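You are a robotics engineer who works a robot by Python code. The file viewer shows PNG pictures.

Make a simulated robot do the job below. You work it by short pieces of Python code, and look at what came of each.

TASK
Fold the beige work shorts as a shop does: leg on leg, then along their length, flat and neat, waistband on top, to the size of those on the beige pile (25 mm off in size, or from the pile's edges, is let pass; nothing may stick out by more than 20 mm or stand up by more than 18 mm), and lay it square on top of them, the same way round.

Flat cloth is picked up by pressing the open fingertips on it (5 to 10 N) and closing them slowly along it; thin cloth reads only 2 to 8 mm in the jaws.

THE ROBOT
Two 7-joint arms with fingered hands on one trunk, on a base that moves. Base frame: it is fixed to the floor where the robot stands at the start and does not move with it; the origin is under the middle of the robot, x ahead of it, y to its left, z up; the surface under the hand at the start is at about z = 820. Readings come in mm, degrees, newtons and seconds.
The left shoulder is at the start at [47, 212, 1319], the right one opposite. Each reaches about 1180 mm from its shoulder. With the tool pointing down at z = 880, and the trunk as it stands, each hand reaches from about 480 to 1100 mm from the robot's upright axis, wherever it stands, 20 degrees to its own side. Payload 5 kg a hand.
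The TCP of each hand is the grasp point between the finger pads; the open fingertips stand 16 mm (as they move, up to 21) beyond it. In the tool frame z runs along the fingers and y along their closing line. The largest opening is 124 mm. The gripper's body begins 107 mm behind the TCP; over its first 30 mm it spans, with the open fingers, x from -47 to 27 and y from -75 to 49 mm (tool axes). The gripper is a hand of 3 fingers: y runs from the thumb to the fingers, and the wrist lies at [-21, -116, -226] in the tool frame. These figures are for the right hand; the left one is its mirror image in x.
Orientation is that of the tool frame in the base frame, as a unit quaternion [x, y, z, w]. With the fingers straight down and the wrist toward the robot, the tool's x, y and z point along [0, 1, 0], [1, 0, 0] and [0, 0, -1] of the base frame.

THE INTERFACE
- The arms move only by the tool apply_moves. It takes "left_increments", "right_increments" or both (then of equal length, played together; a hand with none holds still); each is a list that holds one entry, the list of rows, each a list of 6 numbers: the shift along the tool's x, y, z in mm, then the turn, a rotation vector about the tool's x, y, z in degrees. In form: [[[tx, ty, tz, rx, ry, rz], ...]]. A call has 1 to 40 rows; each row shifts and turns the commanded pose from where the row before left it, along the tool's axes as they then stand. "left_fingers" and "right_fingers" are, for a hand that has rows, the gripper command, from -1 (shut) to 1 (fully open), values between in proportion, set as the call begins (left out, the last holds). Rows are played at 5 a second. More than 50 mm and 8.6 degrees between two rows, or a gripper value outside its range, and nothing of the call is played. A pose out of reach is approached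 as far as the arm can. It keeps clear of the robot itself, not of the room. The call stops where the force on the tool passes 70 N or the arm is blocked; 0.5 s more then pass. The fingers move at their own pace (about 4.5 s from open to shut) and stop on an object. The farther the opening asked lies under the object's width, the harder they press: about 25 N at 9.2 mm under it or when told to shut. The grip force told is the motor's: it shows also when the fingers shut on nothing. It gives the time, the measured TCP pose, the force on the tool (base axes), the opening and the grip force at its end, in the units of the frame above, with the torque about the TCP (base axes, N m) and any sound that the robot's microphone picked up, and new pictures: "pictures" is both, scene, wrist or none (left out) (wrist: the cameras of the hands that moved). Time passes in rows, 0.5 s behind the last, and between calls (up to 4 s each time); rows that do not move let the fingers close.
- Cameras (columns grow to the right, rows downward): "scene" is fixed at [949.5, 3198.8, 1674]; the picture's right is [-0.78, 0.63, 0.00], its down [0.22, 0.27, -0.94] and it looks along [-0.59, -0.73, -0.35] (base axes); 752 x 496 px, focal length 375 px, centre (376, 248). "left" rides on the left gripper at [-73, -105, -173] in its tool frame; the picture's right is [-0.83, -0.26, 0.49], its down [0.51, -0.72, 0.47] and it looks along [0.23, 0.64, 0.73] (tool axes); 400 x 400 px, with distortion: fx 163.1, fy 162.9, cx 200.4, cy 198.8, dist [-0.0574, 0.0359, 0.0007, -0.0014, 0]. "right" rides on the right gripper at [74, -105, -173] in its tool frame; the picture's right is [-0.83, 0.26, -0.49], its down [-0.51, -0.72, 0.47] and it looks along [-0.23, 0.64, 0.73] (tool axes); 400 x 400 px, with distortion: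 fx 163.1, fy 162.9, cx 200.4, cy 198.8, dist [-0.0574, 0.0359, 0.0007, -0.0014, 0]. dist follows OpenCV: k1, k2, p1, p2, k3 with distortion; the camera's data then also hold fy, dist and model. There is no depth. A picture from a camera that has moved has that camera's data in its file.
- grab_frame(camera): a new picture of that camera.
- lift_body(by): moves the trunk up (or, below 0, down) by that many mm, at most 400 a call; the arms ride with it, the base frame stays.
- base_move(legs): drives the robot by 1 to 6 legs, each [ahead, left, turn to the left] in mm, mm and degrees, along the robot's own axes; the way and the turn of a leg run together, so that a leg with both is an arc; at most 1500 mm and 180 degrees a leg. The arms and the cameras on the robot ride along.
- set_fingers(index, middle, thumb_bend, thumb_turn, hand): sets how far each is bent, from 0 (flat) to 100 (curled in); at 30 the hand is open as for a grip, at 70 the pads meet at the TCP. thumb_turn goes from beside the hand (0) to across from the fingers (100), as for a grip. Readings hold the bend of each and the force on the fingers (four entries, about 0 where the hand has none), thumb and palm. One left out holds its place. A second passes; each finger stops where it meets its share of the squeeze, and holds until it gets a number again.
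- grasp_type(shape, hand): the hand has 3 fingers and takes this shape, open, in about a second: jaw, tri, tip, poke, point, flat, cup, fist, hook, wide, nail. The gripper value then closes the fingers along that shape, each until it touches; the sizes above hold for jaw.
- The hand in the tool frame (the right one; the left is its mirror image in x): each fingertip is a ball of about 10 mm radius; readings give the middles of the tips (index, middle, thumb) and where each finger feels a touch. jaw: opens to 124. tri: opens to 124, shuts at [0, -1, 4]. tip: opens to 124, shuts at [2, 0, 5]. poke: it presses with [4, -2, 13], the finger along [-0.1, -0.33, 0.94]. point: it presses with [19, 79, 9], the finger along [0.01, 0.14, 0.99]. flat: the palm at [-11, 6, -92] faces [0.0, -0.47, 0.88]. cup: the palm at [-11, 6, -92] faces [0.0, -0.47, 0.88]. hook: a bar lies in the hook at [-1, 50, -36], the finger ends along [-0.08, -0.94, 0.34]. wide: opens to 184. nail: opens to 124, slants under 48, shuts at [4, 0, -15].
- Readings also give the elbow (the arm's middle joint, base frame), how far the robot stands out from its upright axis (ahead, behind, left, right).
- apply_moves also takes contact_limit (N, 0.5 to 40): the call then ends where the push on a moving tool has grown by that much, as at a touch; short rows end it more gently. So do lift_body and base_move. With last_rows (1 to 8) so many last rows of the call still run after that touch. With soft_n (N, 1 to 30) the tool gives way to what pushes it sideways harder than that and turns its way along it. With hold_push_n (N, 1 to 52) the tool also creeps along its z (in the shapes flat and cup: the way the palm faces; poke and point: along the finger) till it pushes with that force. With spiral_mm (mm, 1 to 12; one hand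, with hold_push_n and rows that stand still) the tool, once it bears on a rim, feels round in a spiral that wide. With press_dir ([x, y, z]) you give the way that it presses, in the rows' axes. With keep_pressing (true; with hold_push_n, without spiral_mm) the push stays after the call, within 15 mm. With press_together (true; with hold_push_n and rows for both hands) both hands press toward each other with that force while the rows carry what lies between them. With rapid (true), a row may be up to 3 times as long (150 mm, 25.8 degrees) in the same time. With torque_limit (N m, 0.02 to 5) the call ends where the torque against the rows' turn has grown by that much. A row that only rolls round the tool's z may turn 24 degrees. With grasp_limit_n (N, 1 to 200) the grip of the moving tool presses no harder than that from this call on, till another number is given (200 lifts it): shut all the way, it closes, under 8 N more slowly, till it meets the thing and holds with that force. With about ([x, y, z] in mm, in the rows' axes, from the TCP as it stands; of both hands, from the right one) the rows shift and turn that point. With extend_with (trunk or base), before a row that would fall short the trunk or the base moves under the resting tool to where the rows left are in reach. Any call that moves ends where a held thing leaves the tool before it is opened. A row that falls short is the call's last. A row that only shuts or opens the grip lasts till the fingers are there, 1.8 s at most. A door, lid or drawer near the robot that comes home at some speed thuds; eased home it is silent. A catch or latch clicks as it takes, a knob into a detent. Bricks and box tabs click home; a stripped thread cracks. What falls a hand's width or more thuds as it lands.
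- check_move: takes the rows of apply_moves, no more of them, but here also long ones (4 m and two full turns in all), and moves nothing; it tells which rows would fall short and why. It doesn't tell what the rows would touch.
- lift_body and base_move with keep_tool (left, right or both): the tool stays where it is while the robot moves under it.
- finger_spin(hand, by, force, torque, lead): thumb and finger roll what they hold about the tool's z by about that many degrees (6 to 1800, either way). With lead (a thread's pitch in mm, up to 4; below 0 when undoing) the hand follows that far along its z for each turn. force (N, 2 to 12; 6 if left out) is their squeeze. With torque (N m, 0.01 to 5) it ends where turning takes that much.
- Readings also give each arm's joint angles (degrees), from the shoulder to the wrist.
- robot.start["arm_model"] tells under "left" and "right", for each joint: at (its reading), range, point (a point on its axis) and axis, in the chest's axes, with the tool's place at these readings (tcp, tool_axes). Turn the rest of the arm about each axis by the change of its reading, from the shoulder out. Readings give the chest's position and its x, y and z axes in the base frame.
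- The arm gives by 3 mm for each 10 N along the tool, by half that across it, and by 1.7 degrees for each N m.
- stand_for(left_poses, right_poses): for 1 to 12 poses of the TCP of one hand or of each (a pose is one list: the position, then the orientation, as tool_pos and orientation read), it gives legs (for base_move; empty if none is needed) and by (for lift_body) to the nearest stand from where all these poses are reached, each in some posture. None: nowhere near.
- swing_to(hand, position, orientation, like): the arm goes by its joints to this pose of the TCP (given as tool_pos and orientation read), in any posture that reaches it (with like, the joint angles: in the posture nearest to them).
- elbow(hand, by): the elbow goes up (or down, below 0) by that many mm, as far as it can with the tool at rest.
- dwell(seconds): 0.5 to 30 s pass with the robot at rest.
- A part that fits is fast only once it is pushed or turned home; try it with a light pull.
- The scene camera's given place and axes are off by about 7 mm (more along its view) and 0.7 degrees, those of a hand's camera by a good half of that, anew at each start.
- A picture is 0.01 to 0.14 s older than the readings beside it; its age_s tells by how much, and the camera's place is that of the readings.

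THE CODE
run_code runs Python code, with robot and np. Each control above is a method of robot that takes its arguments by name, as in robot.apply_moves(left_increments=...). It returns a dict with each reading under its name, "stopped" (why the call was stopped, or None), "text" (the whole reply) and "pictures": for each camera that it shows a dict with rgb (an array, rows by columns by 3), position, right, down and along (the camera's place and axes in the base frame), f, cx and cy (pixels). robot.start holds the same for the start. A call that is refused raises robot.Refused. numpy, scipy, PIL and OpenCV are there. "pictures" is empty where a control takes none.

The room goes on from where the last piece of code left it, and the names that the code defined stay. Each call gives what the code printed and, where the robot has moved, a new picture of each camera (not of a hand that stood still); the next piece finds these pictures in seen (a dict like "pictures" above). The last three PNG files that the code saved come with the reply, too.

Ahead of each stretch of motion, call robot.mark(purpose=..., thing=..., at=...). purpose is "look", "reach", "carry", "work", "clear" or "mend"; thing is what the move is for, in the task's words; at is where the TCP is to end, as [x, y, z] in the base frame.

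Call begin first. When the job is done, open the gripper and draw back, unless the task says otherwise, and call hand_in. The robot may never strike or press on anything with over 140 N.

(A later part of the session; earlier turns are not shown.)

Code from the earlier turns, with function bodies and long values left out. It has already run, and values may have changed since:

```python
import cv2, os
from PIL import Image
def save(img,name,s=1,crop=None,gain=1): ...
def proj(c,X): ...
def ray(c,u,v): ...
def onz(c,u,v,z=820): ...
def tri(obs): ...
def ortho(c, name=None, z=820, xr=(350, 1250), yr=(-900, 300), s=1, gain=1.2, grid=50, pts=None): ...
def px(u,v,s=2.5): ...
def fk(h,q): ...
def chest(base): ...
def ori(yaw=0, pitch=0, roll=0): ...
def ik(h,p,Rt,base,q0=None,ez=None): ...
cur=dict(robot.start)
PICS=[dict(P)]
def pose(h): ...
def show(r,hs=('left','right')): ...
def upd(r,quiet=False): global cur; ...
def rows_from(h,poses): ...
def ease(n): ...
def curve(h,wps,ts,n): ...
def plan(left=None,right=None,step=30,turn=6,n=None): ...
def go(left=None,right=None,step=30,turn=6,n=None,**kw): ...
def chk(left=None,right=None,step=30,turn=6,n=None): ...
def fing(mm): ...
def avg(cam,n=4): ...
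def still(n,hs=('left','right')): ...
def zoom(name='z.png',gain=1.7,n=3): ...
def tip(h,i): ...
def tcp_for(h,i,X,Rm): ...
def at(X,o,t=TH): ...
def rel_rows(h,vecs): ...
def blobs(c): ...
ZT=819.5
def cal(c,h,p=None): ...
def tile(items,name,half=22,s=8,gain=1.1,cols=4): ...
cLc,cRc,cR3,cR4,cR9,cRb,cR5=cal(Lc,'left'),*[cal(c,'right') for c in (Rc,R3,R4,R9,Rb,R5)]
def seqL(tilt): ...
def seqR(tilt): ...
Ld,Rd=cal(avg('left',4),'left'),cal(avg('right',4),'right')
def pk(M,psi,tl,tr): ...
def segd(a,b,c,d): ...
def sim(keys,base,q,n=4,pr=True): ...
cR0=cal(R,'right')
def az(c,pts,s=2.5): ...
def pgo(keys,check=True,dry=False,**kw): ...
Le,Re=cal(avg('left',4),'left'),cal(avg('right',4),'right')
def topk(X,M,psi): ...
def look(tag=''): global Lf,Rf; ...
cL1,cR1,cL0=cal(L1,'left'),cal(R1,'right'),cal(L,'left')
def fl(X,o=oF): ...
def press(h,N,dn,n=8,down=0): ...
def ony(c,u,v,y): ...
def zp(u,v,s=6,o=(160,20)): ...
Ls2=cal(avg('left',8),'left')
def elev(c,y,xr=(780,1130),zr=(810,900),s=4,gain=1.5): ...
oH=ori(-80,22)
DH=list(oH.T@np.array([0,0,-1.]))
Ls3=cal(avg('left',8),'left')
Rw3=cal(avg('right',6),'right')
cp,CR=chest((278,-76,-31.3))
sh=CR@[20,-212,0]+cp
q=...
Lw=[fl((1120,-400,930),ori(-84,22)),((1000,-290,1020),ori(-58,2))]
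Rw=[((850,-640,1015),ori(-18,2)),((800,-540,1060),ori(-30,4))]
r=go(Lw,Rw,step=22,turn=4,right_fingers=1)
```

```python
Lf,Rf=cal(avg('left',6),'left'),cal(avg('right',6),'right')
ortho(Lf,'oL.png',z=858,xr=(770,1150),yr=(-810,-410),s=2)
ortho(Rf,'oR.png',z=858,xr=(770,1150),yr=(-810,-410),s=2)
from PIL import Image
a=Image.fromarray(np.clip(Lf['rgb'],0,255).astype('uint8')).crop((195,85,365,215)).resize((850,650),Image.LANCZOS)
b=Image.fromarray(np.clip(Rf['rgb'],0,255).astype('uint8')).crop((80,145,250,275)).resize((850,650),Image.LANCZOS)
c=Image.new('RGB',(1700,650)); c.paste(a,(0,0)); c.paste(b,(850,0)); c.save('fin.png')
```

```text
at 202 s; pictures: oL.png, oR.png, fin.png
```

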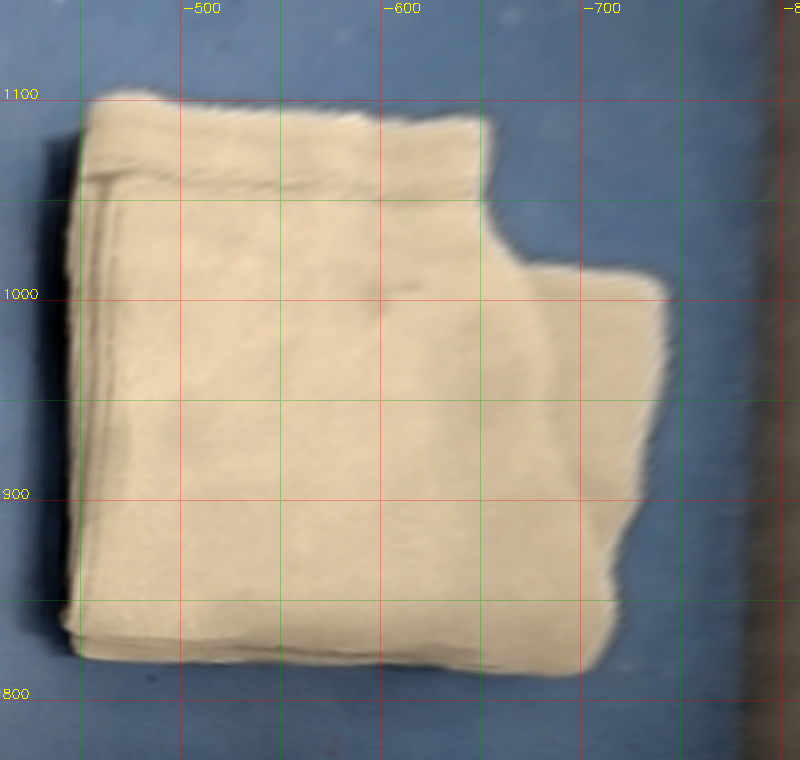

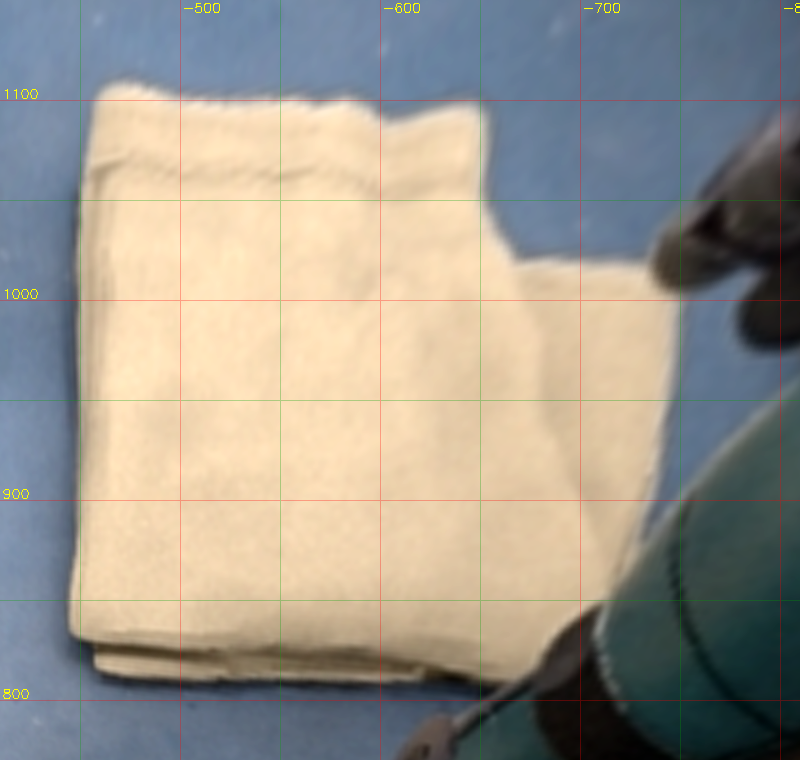

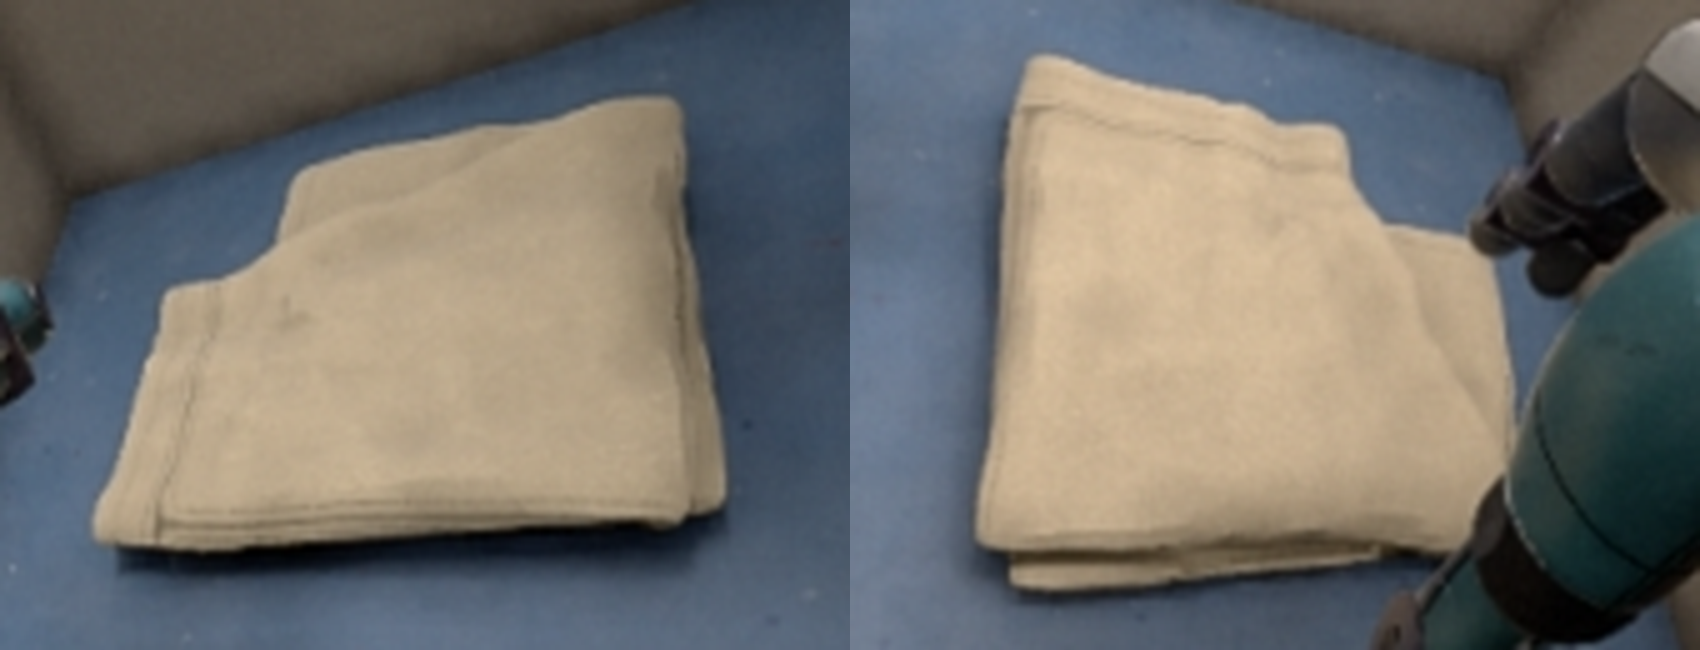

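```python
# corner points picked in the z=858 orthos -> pixels -> triangulate
def back(c,x,y,z=858): return proj(c,np.array([[x,y,z]],float))[0]
for nm,(a,b) in dict(nearleft=((835,-442),(832,-444)),seamleft=((1062,-451),(1064,-452)),wbleft=((1100,-457),(1106,-461)),wbright=((1090,-653),(1097,-651)),notch=((1018,-673),(1019,-667))).items():
    ua,ub=back(Lf,*a),back(Rf,*b)
    da=np.array([*a,858.])-Lf['position']; db=np.array([*b,858.])-Rf['position']
    A=np.stack([da,-db],1); t=np.linalg.lstsq(A,Rf['position']-Lf['position'],rcond=None)[0]
    pa=Lf['position']+t[0]*da; pb=Rf['position']+t[1]*db
    print(nm,((pa+pb)/2).round(1),np.linalg.norm(pa-pb).round(1))
for k in ['cR0','cR1','cL0','cL1','cR3','cR4','cR5','cR9','cRb','cRc','cLc']:
    print(k,np.round(globals()[k]['position']))
```

```text
nearleft [ 833.9 -444.7  853. ] 1.2
seamleft [1062.7 -451.6  858.2] 1.7
wbleft [1103.4 -459.8  857.2] 5.3
wbright [1086.2 -644.1  866.7] 3.2
notch [1014.4 -662.9  864.9] 1.5
cR0 [ 458. -315. 1211.]
cR1 [ 525. -232. 1079.]
cL0 [ 575.  126. 1241.]
cL1 [ 658.   44. 1084.]
cR3 [ 679. -227. 1194.]
cR4 [ 958. -218. 1058.]
cR5 [ 877. -226. 1033.]
cR9 [ 972. -119. 1061.]
cRb [ 965. -217.  980.]
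cRc [ 886. -242. 1157.]
cLc [ 688.   23. 1163.]
at 202 s; pictures: none, as the robot has not moved
```

```python
out=[(833,-444),(900,-446),(1030,-445),(1062,-451),(1100,-458),(1103,-480),(1095,-510),(1090,-590),(1088,-648),(1050,-648),(1016,-668),(1012,-740),(1000,-748),(900,-735),(865,-722),(835,-722),(815,-705),(820,-640),(826,-550),(833,-444)]
ims=[]
for c in [cR3,cRc]:
    im=ortho(c,None,z=837,xr=(770,1150),yr=(-810,-410),s=2)
    P_=np.array([((-410-y)*2,(1150-x)*2) for x,y in out],np.int32)
    cv2.polylines(im,[P_],True,(255,0,255),1); ims.append(im)
Image.fromarray(np.hstack(ims)).save('cmp.png')
```

```text
at 202 s; pictures: cmp.png
```

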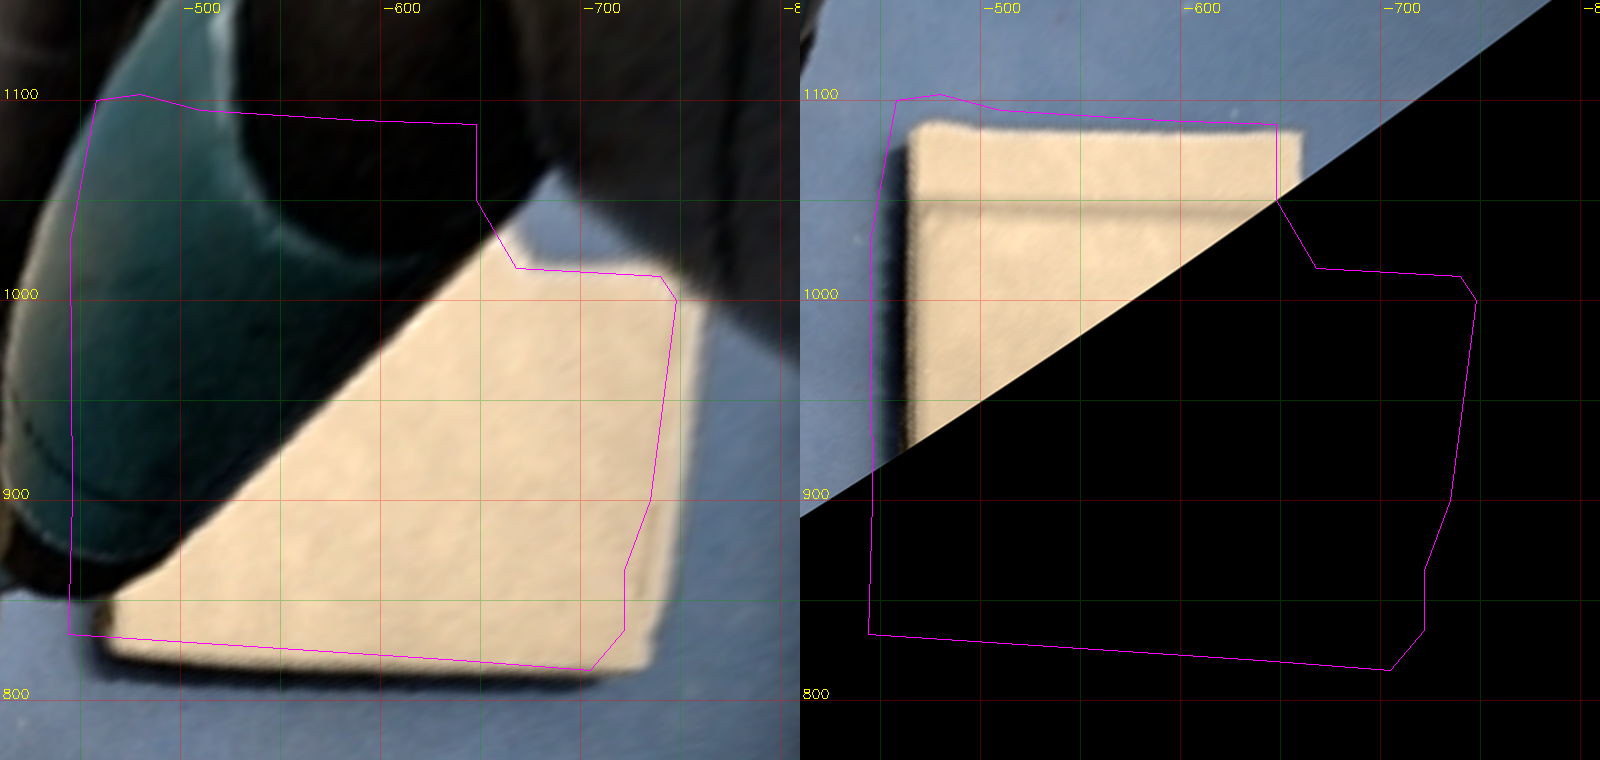

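```python
print(type(PICS),len(PICS))
try:
    for i,p_ in enumerate(PICS):
        if isinstance(p_,dict): print(i,{k:np.round(v['position']).tolist() for k,v in p_.items() if k!='scene'})
        else: print(i,type(p_),[type(x) for x in p_])
except Exception as e: print(e)
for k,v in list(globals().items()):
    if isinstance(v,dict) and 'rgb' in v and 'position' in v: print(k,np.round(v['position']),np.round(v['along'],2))
```

```text
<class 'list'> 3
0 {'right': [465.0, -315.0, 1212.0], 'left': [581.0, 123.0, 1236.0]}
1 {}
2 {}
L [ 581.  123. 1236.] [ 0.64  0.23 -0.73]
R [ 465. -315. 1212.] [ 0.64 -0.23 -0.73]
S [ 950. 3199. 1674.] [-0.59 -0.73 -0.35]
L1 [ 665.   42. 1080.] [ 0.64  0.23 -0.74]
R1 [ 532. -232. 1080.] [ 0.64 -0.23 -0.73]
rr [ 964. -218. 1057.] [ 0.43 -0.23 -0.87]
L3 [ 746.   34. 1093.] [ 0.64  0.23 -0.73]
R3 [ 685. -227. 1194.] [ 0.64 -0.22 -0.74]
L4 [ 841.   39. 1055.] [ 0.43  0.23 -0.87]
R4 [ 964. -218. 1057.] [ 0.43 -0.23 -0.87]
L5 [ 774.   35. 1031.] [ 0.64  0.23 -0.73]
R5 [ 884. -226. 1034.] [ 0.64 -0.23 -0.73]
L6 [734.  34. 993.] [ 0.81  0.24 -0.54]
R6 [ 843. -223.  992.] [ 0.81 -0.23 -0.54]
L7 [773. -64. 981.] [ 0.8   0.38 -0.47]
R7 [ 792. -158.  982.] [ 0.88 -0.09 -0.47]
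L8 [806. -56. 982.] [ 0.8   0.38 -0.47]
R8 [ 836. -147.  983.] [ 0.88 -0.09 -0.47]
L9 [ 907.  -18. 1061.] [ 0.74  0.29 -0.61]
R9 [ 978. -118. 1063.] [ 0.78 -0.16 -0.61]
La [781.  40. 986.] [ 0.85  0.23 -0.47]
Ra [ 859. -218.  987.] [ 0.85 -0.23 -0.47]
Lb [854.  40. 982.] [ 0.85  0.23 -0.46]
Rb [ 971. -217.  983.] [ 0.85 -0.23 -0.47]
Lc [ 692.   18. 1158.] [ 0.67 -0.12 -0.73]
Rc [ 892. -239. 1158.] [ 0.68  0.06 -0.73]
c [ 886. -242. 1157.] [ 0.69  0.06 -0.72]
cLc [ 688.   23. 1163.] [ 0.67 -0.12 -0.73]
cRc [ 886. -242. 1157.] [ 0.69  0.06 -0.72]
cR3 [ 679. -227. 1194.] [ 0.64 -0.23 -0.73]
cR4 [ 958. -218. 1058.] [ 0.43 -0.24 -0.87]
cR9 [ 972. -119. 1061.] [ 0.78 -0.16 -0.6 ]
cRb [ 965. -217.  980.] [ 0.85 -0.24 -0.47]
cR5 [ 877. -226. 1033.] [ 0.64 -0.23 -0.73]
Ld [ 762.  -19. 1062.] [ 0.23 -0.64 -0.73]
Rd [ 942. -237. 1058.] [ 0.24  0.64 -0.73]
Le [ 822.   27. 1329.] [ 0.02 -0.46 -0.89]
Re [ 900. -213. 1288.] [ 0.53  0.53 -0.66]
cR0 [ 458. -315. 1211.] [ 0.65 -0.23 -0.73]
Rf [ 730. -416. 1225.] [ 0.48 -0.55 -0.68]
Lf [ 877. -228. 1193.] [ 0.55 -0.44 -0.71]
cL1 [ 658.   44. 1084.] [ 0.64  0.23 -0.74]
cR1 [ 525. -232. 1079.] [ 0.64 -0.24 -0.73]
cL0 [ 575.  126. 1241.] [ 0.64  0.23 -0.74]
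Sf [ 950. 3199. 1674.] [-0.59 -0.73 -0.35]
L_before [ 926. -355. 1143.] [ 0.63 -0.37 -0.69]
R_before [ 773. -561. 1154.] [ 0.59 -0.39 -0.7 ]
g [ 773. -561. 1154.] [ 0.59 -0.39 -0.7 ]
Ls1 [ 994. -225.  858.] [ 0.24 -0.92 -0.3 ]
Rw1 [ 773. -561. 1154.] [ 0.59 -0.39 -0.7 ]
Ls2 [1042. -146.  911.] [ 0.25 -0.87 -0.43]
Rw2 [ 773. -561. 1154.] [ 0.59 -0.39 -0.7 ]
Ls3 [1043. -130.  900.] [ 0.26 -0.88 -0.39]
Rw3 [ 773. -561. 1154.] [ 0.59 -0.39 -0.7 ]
at 202 s; pictures: none, as the robot has not moved
```

```python
ims=[]
for c in [cR0,cR1,cLc,cal(Ld,'left'),cal(Le,'left'),cR4]:
    im=ortho(c,None,z=835,xr=(770,1150),yr=(-810,-410),s=1.5,gain=1.0)
    P_=np.array([((-410-y)*1.5,(1150-x)*1.5) for x,y in out],np.int32)
    cv2.polylines(im,[P_],True,(255,0,255),1); ims.append(im)
Image.fromarray(np.vstack([np.hstack(ims[:3]),np.hstack(ims[3:])])).save('cmp.png')
print(os.listdir('.'))
```

```text
['now.json', '.link', 'r.png', 'cmp.png', 'l2.png', '.new', 'a.png', '.mark', 'c.png', 's.png', 'p.png', '.shown', 's2.png', 'fin.png', 'l.png', 'z.png', 'e.png', 'oL.png', 'printed.txt', 'r2.png', 'pics', 'oR.png', 'o.png', 'b.png']
at 202 s; pictures: cmp.png
```

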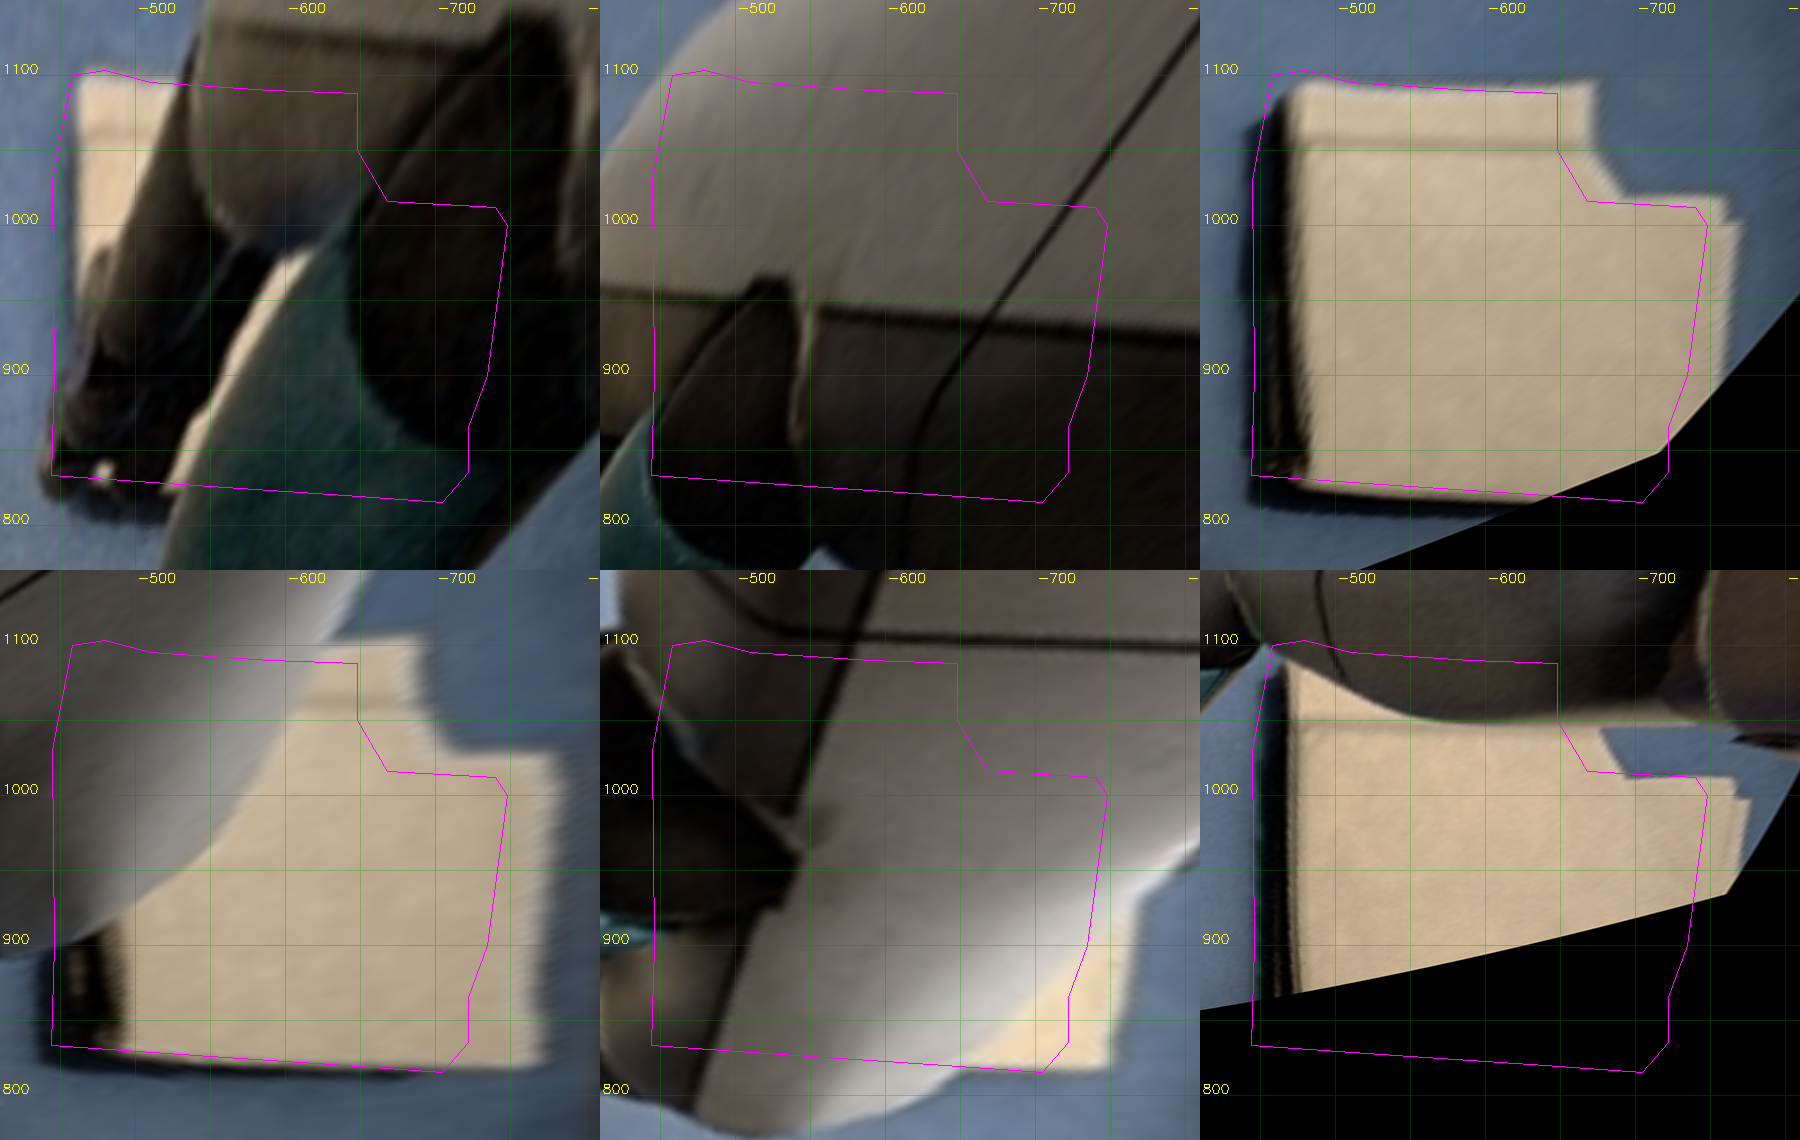

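```python
print(ZT)
def crop(c,box,k,g=1.6):
    return np.array(Image.fromarray(np.clip(c['rgb']*g,0,255).astype('uint8')).crop(box).resize(((box[2]-box[0])*k,(box[3]-box[1])*k),Image.LANCZOS))
def around(c,pts,m=12,W=1500,g=1.6):
    uv=proj(c,np.array(pts,float)); lo=np.clip(np.nanmin(uv,0)-m,0,399).astype(int); hi=np.clip(np.nanmax(uv,0)+m,1,400).astype(int)
    k=max(1,int(min(W/(hi[0]-lo[0]),800/(hi[1]-lo[1])))); print(lo,hi,k)
    return crop(c,(lo[0],lo[1],hi[0],hi[1]),k,g)
box=[(x,y,z) for x in (812,1095) for y in (-450,-770) for z in (820,865)]
Image.fromarray(around(Ls3,box)).save('a.png')
Image.fromarray(around(cR4,box,g=1.5)).save('b.png')
Image.fromarray(around(cLc,box,g=1.5)).save('c.png')
print(len(os.listdir('pics')),sorted(os.listdir('pics'))[:10])
```

```text
819.5
[175  20] [362 177] 5
[223 218] [400 400] 4
[236   0] [400 110] 7
1024 ['000_left.json', '000_left.png', '000_right.json', '000_right.png', '000_scene.json', '000_scene.png', '001_left.json', '001_left.png', '001_right.json', '001_right.png']
at 202 s; pictures: a.png, b.png, c.png
```

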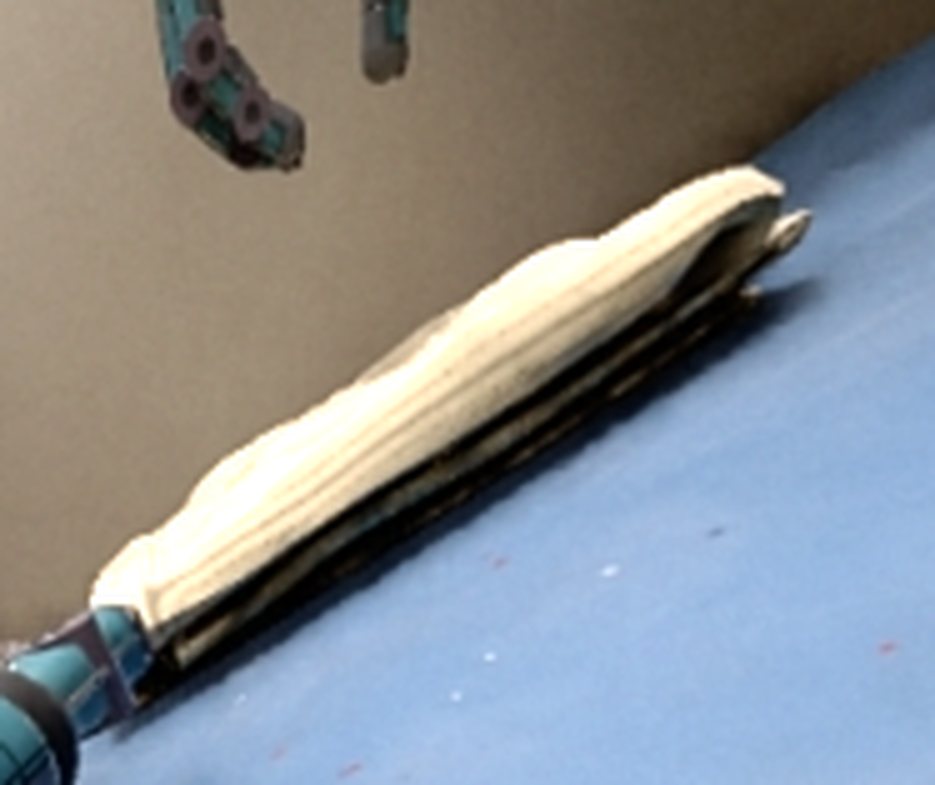

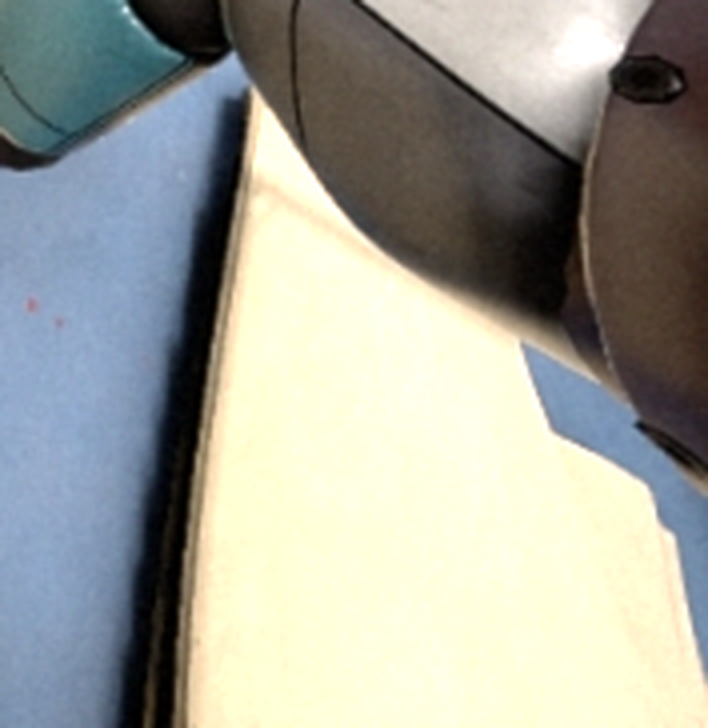

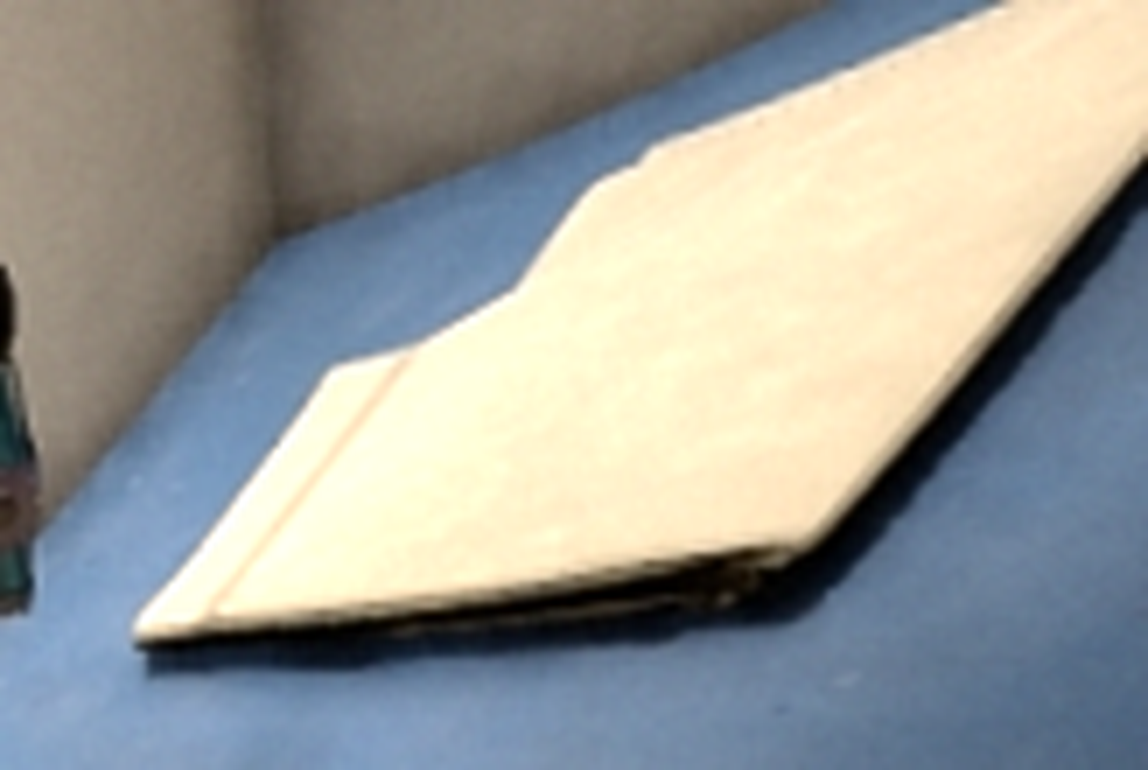

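```python
ims=[ortho(c,None,z=823,xr=(450,1200),yr=(-450,350),s=1.2,gain=1.0) for c in (cL0,cR0)]
Image.fromarray(np.hstack(ims)).save('a.png')
ims=[ortho(c,None,z=823,xr=(450,1200),yr=(-450,350),s=1.2,gain=1.0) for c in (cL1,cR1)]
Image.fromarray(np.hstack(ims)).save('b.png')
ims=[ortho(c,None,z=826,xr=(650,1200),yr=(-450,350),s=1.2,gain=1.0) for c in (cLc,cRc)]
Image.fromarray(np.hstack(ims)).save('c.png')
```

```text
at 202 s; pictures: a.png, b.png, c.png
```

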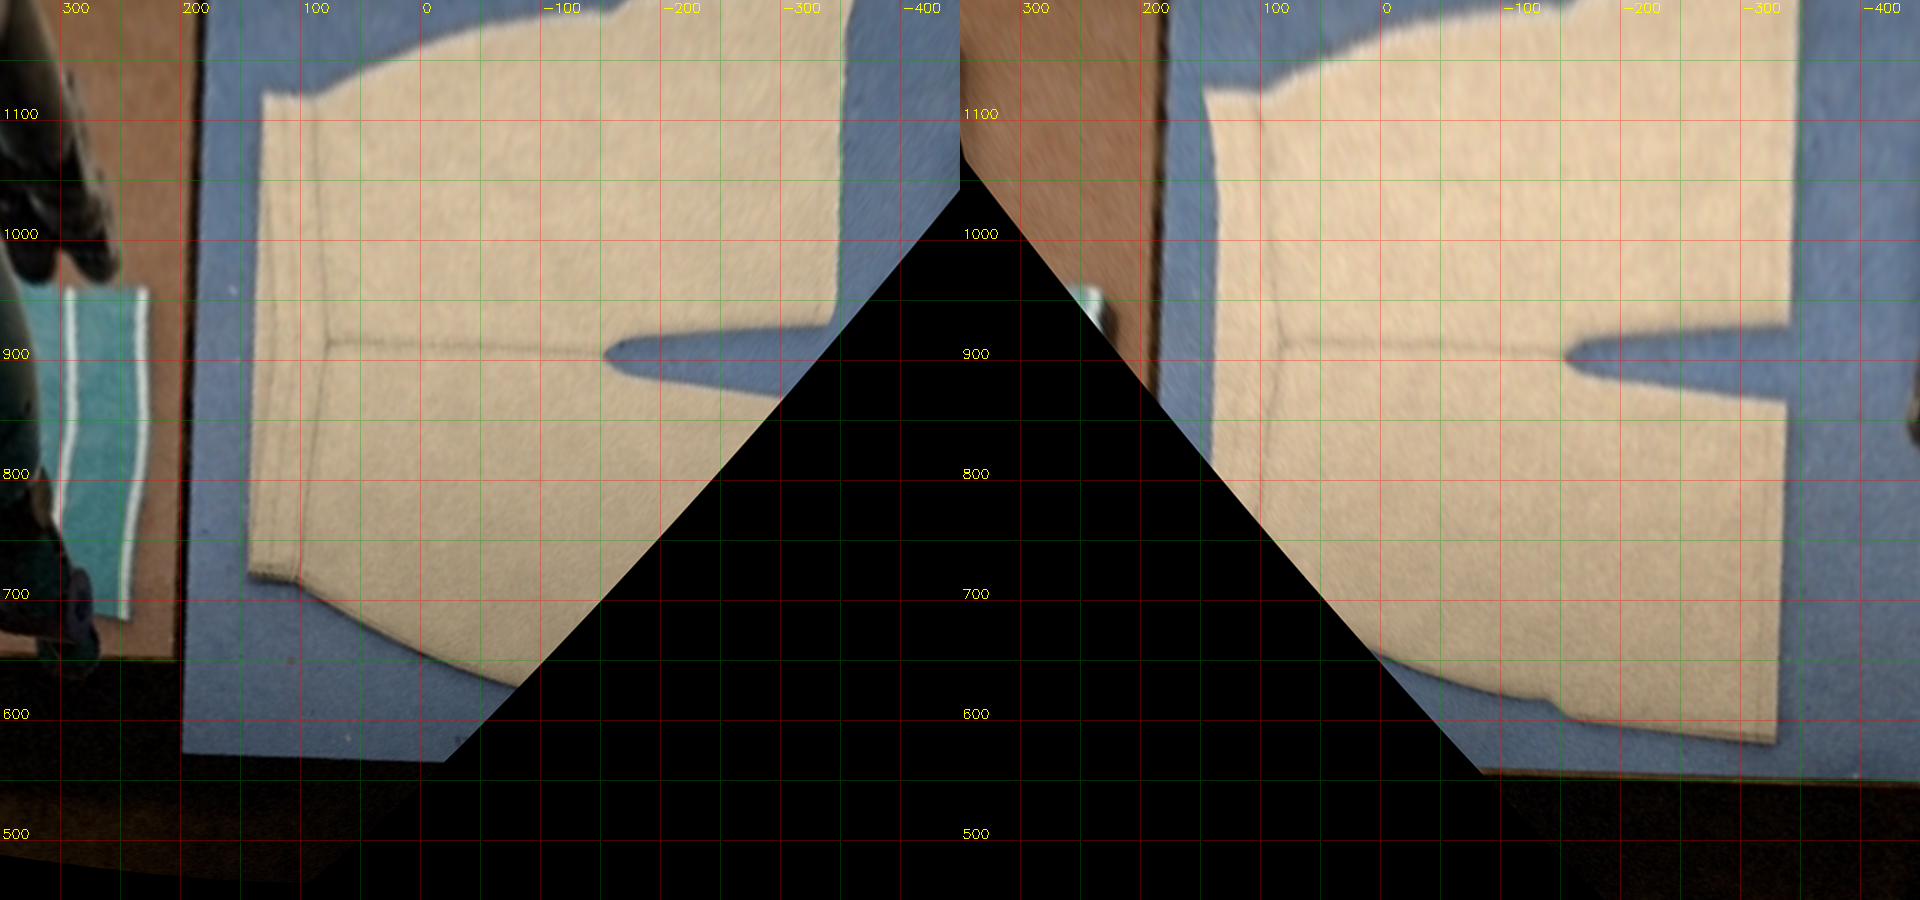

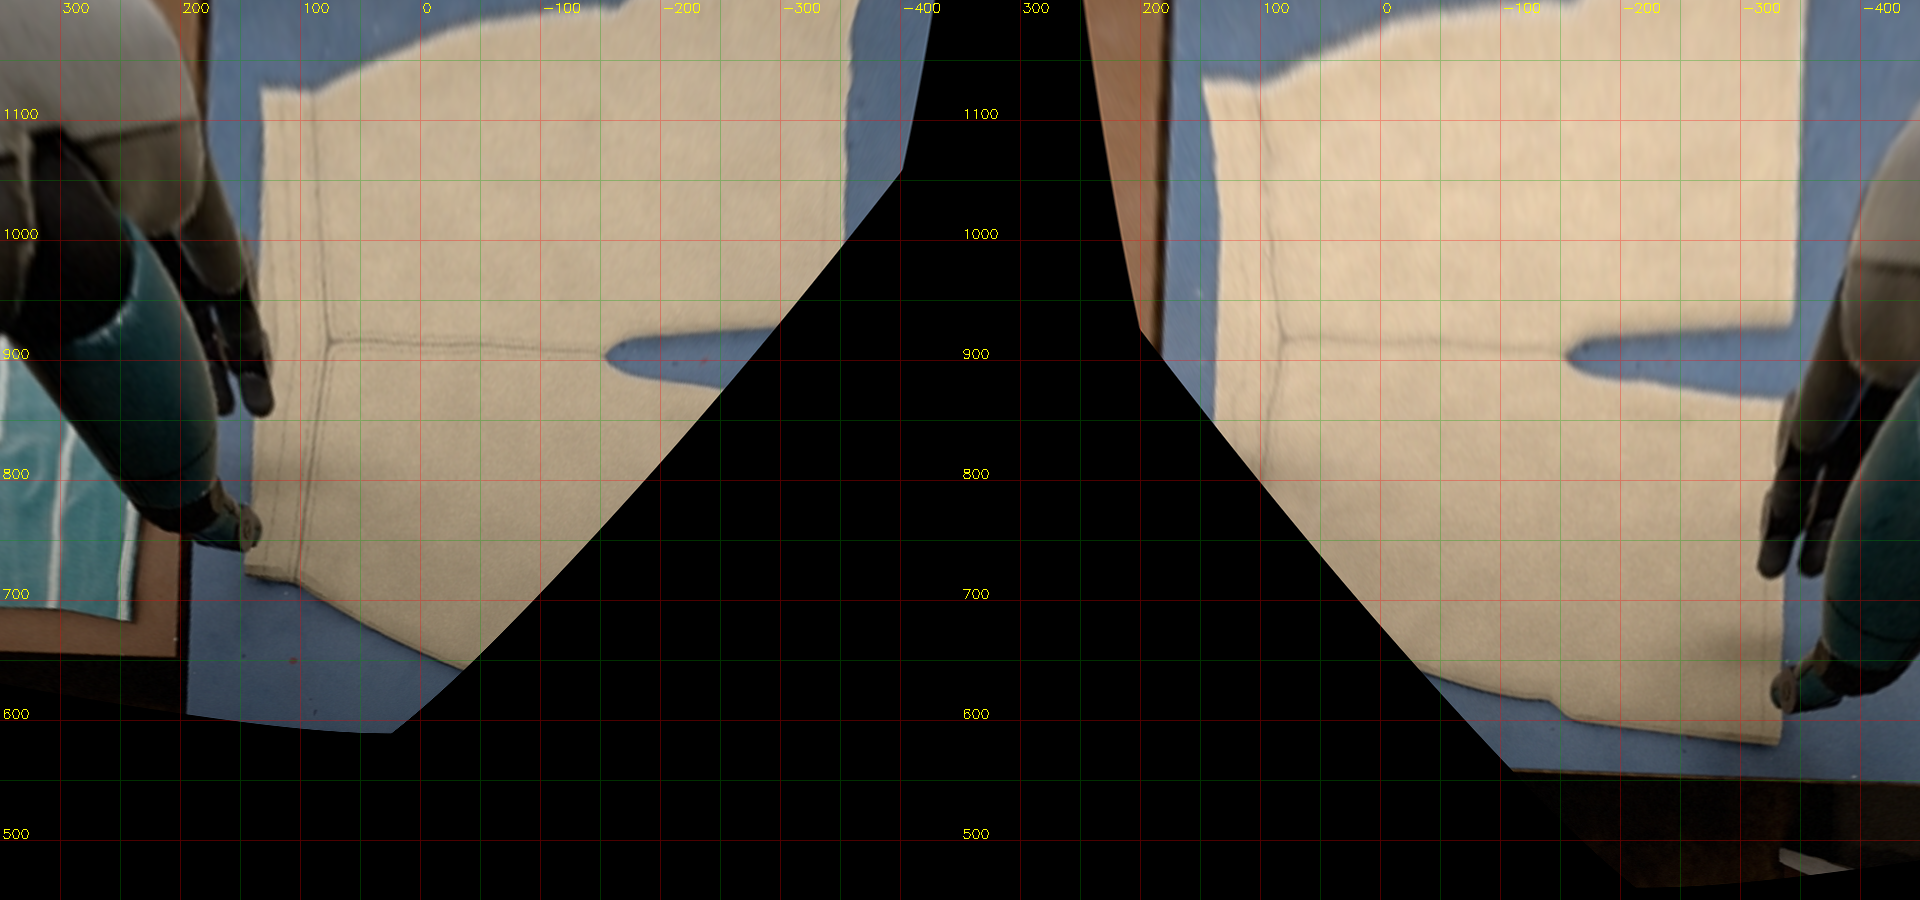

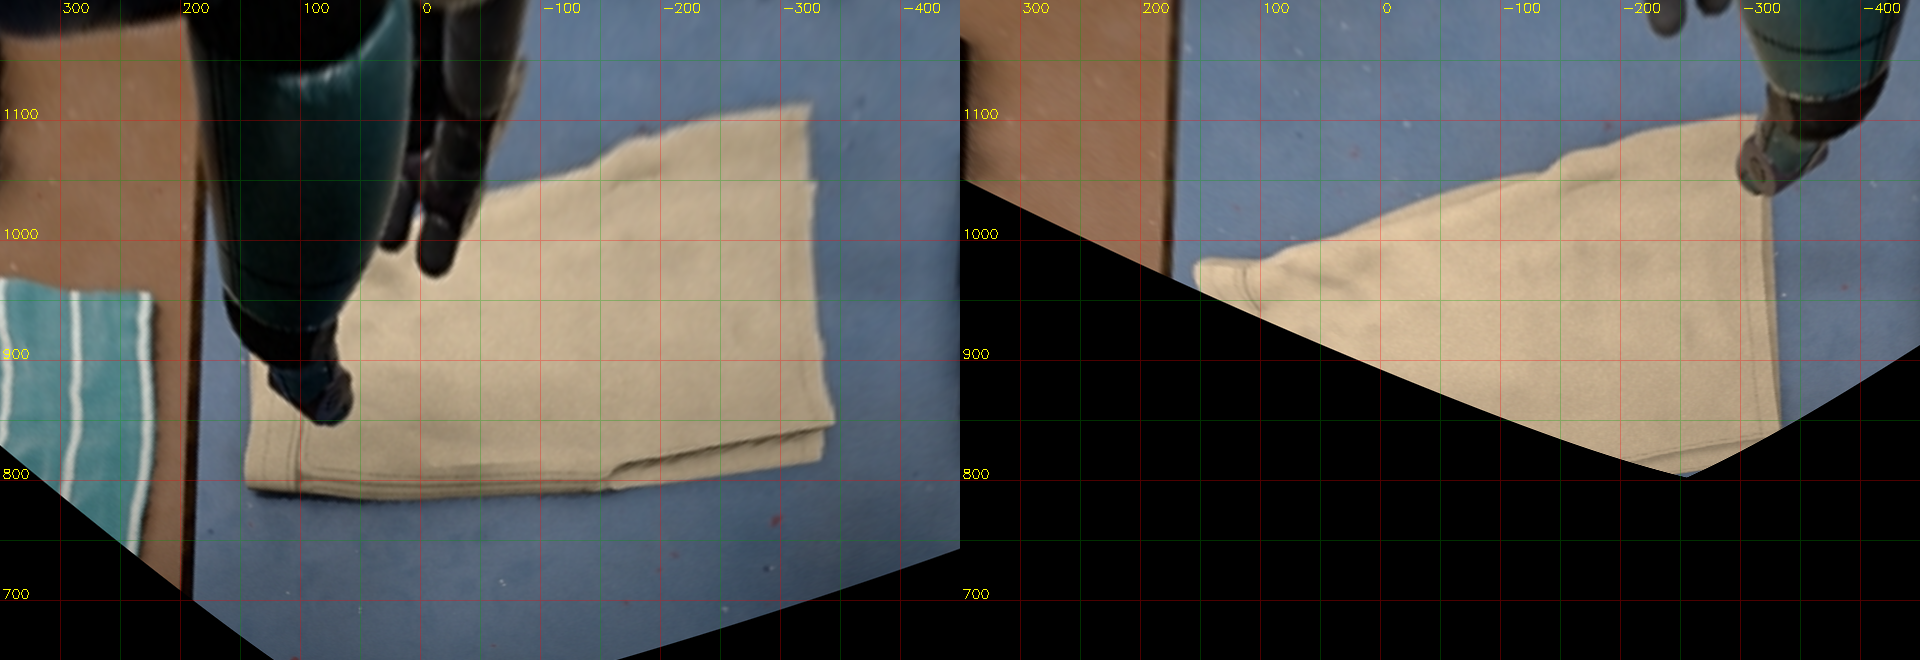

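Request:
hand_in()

```text
Handed in.
```

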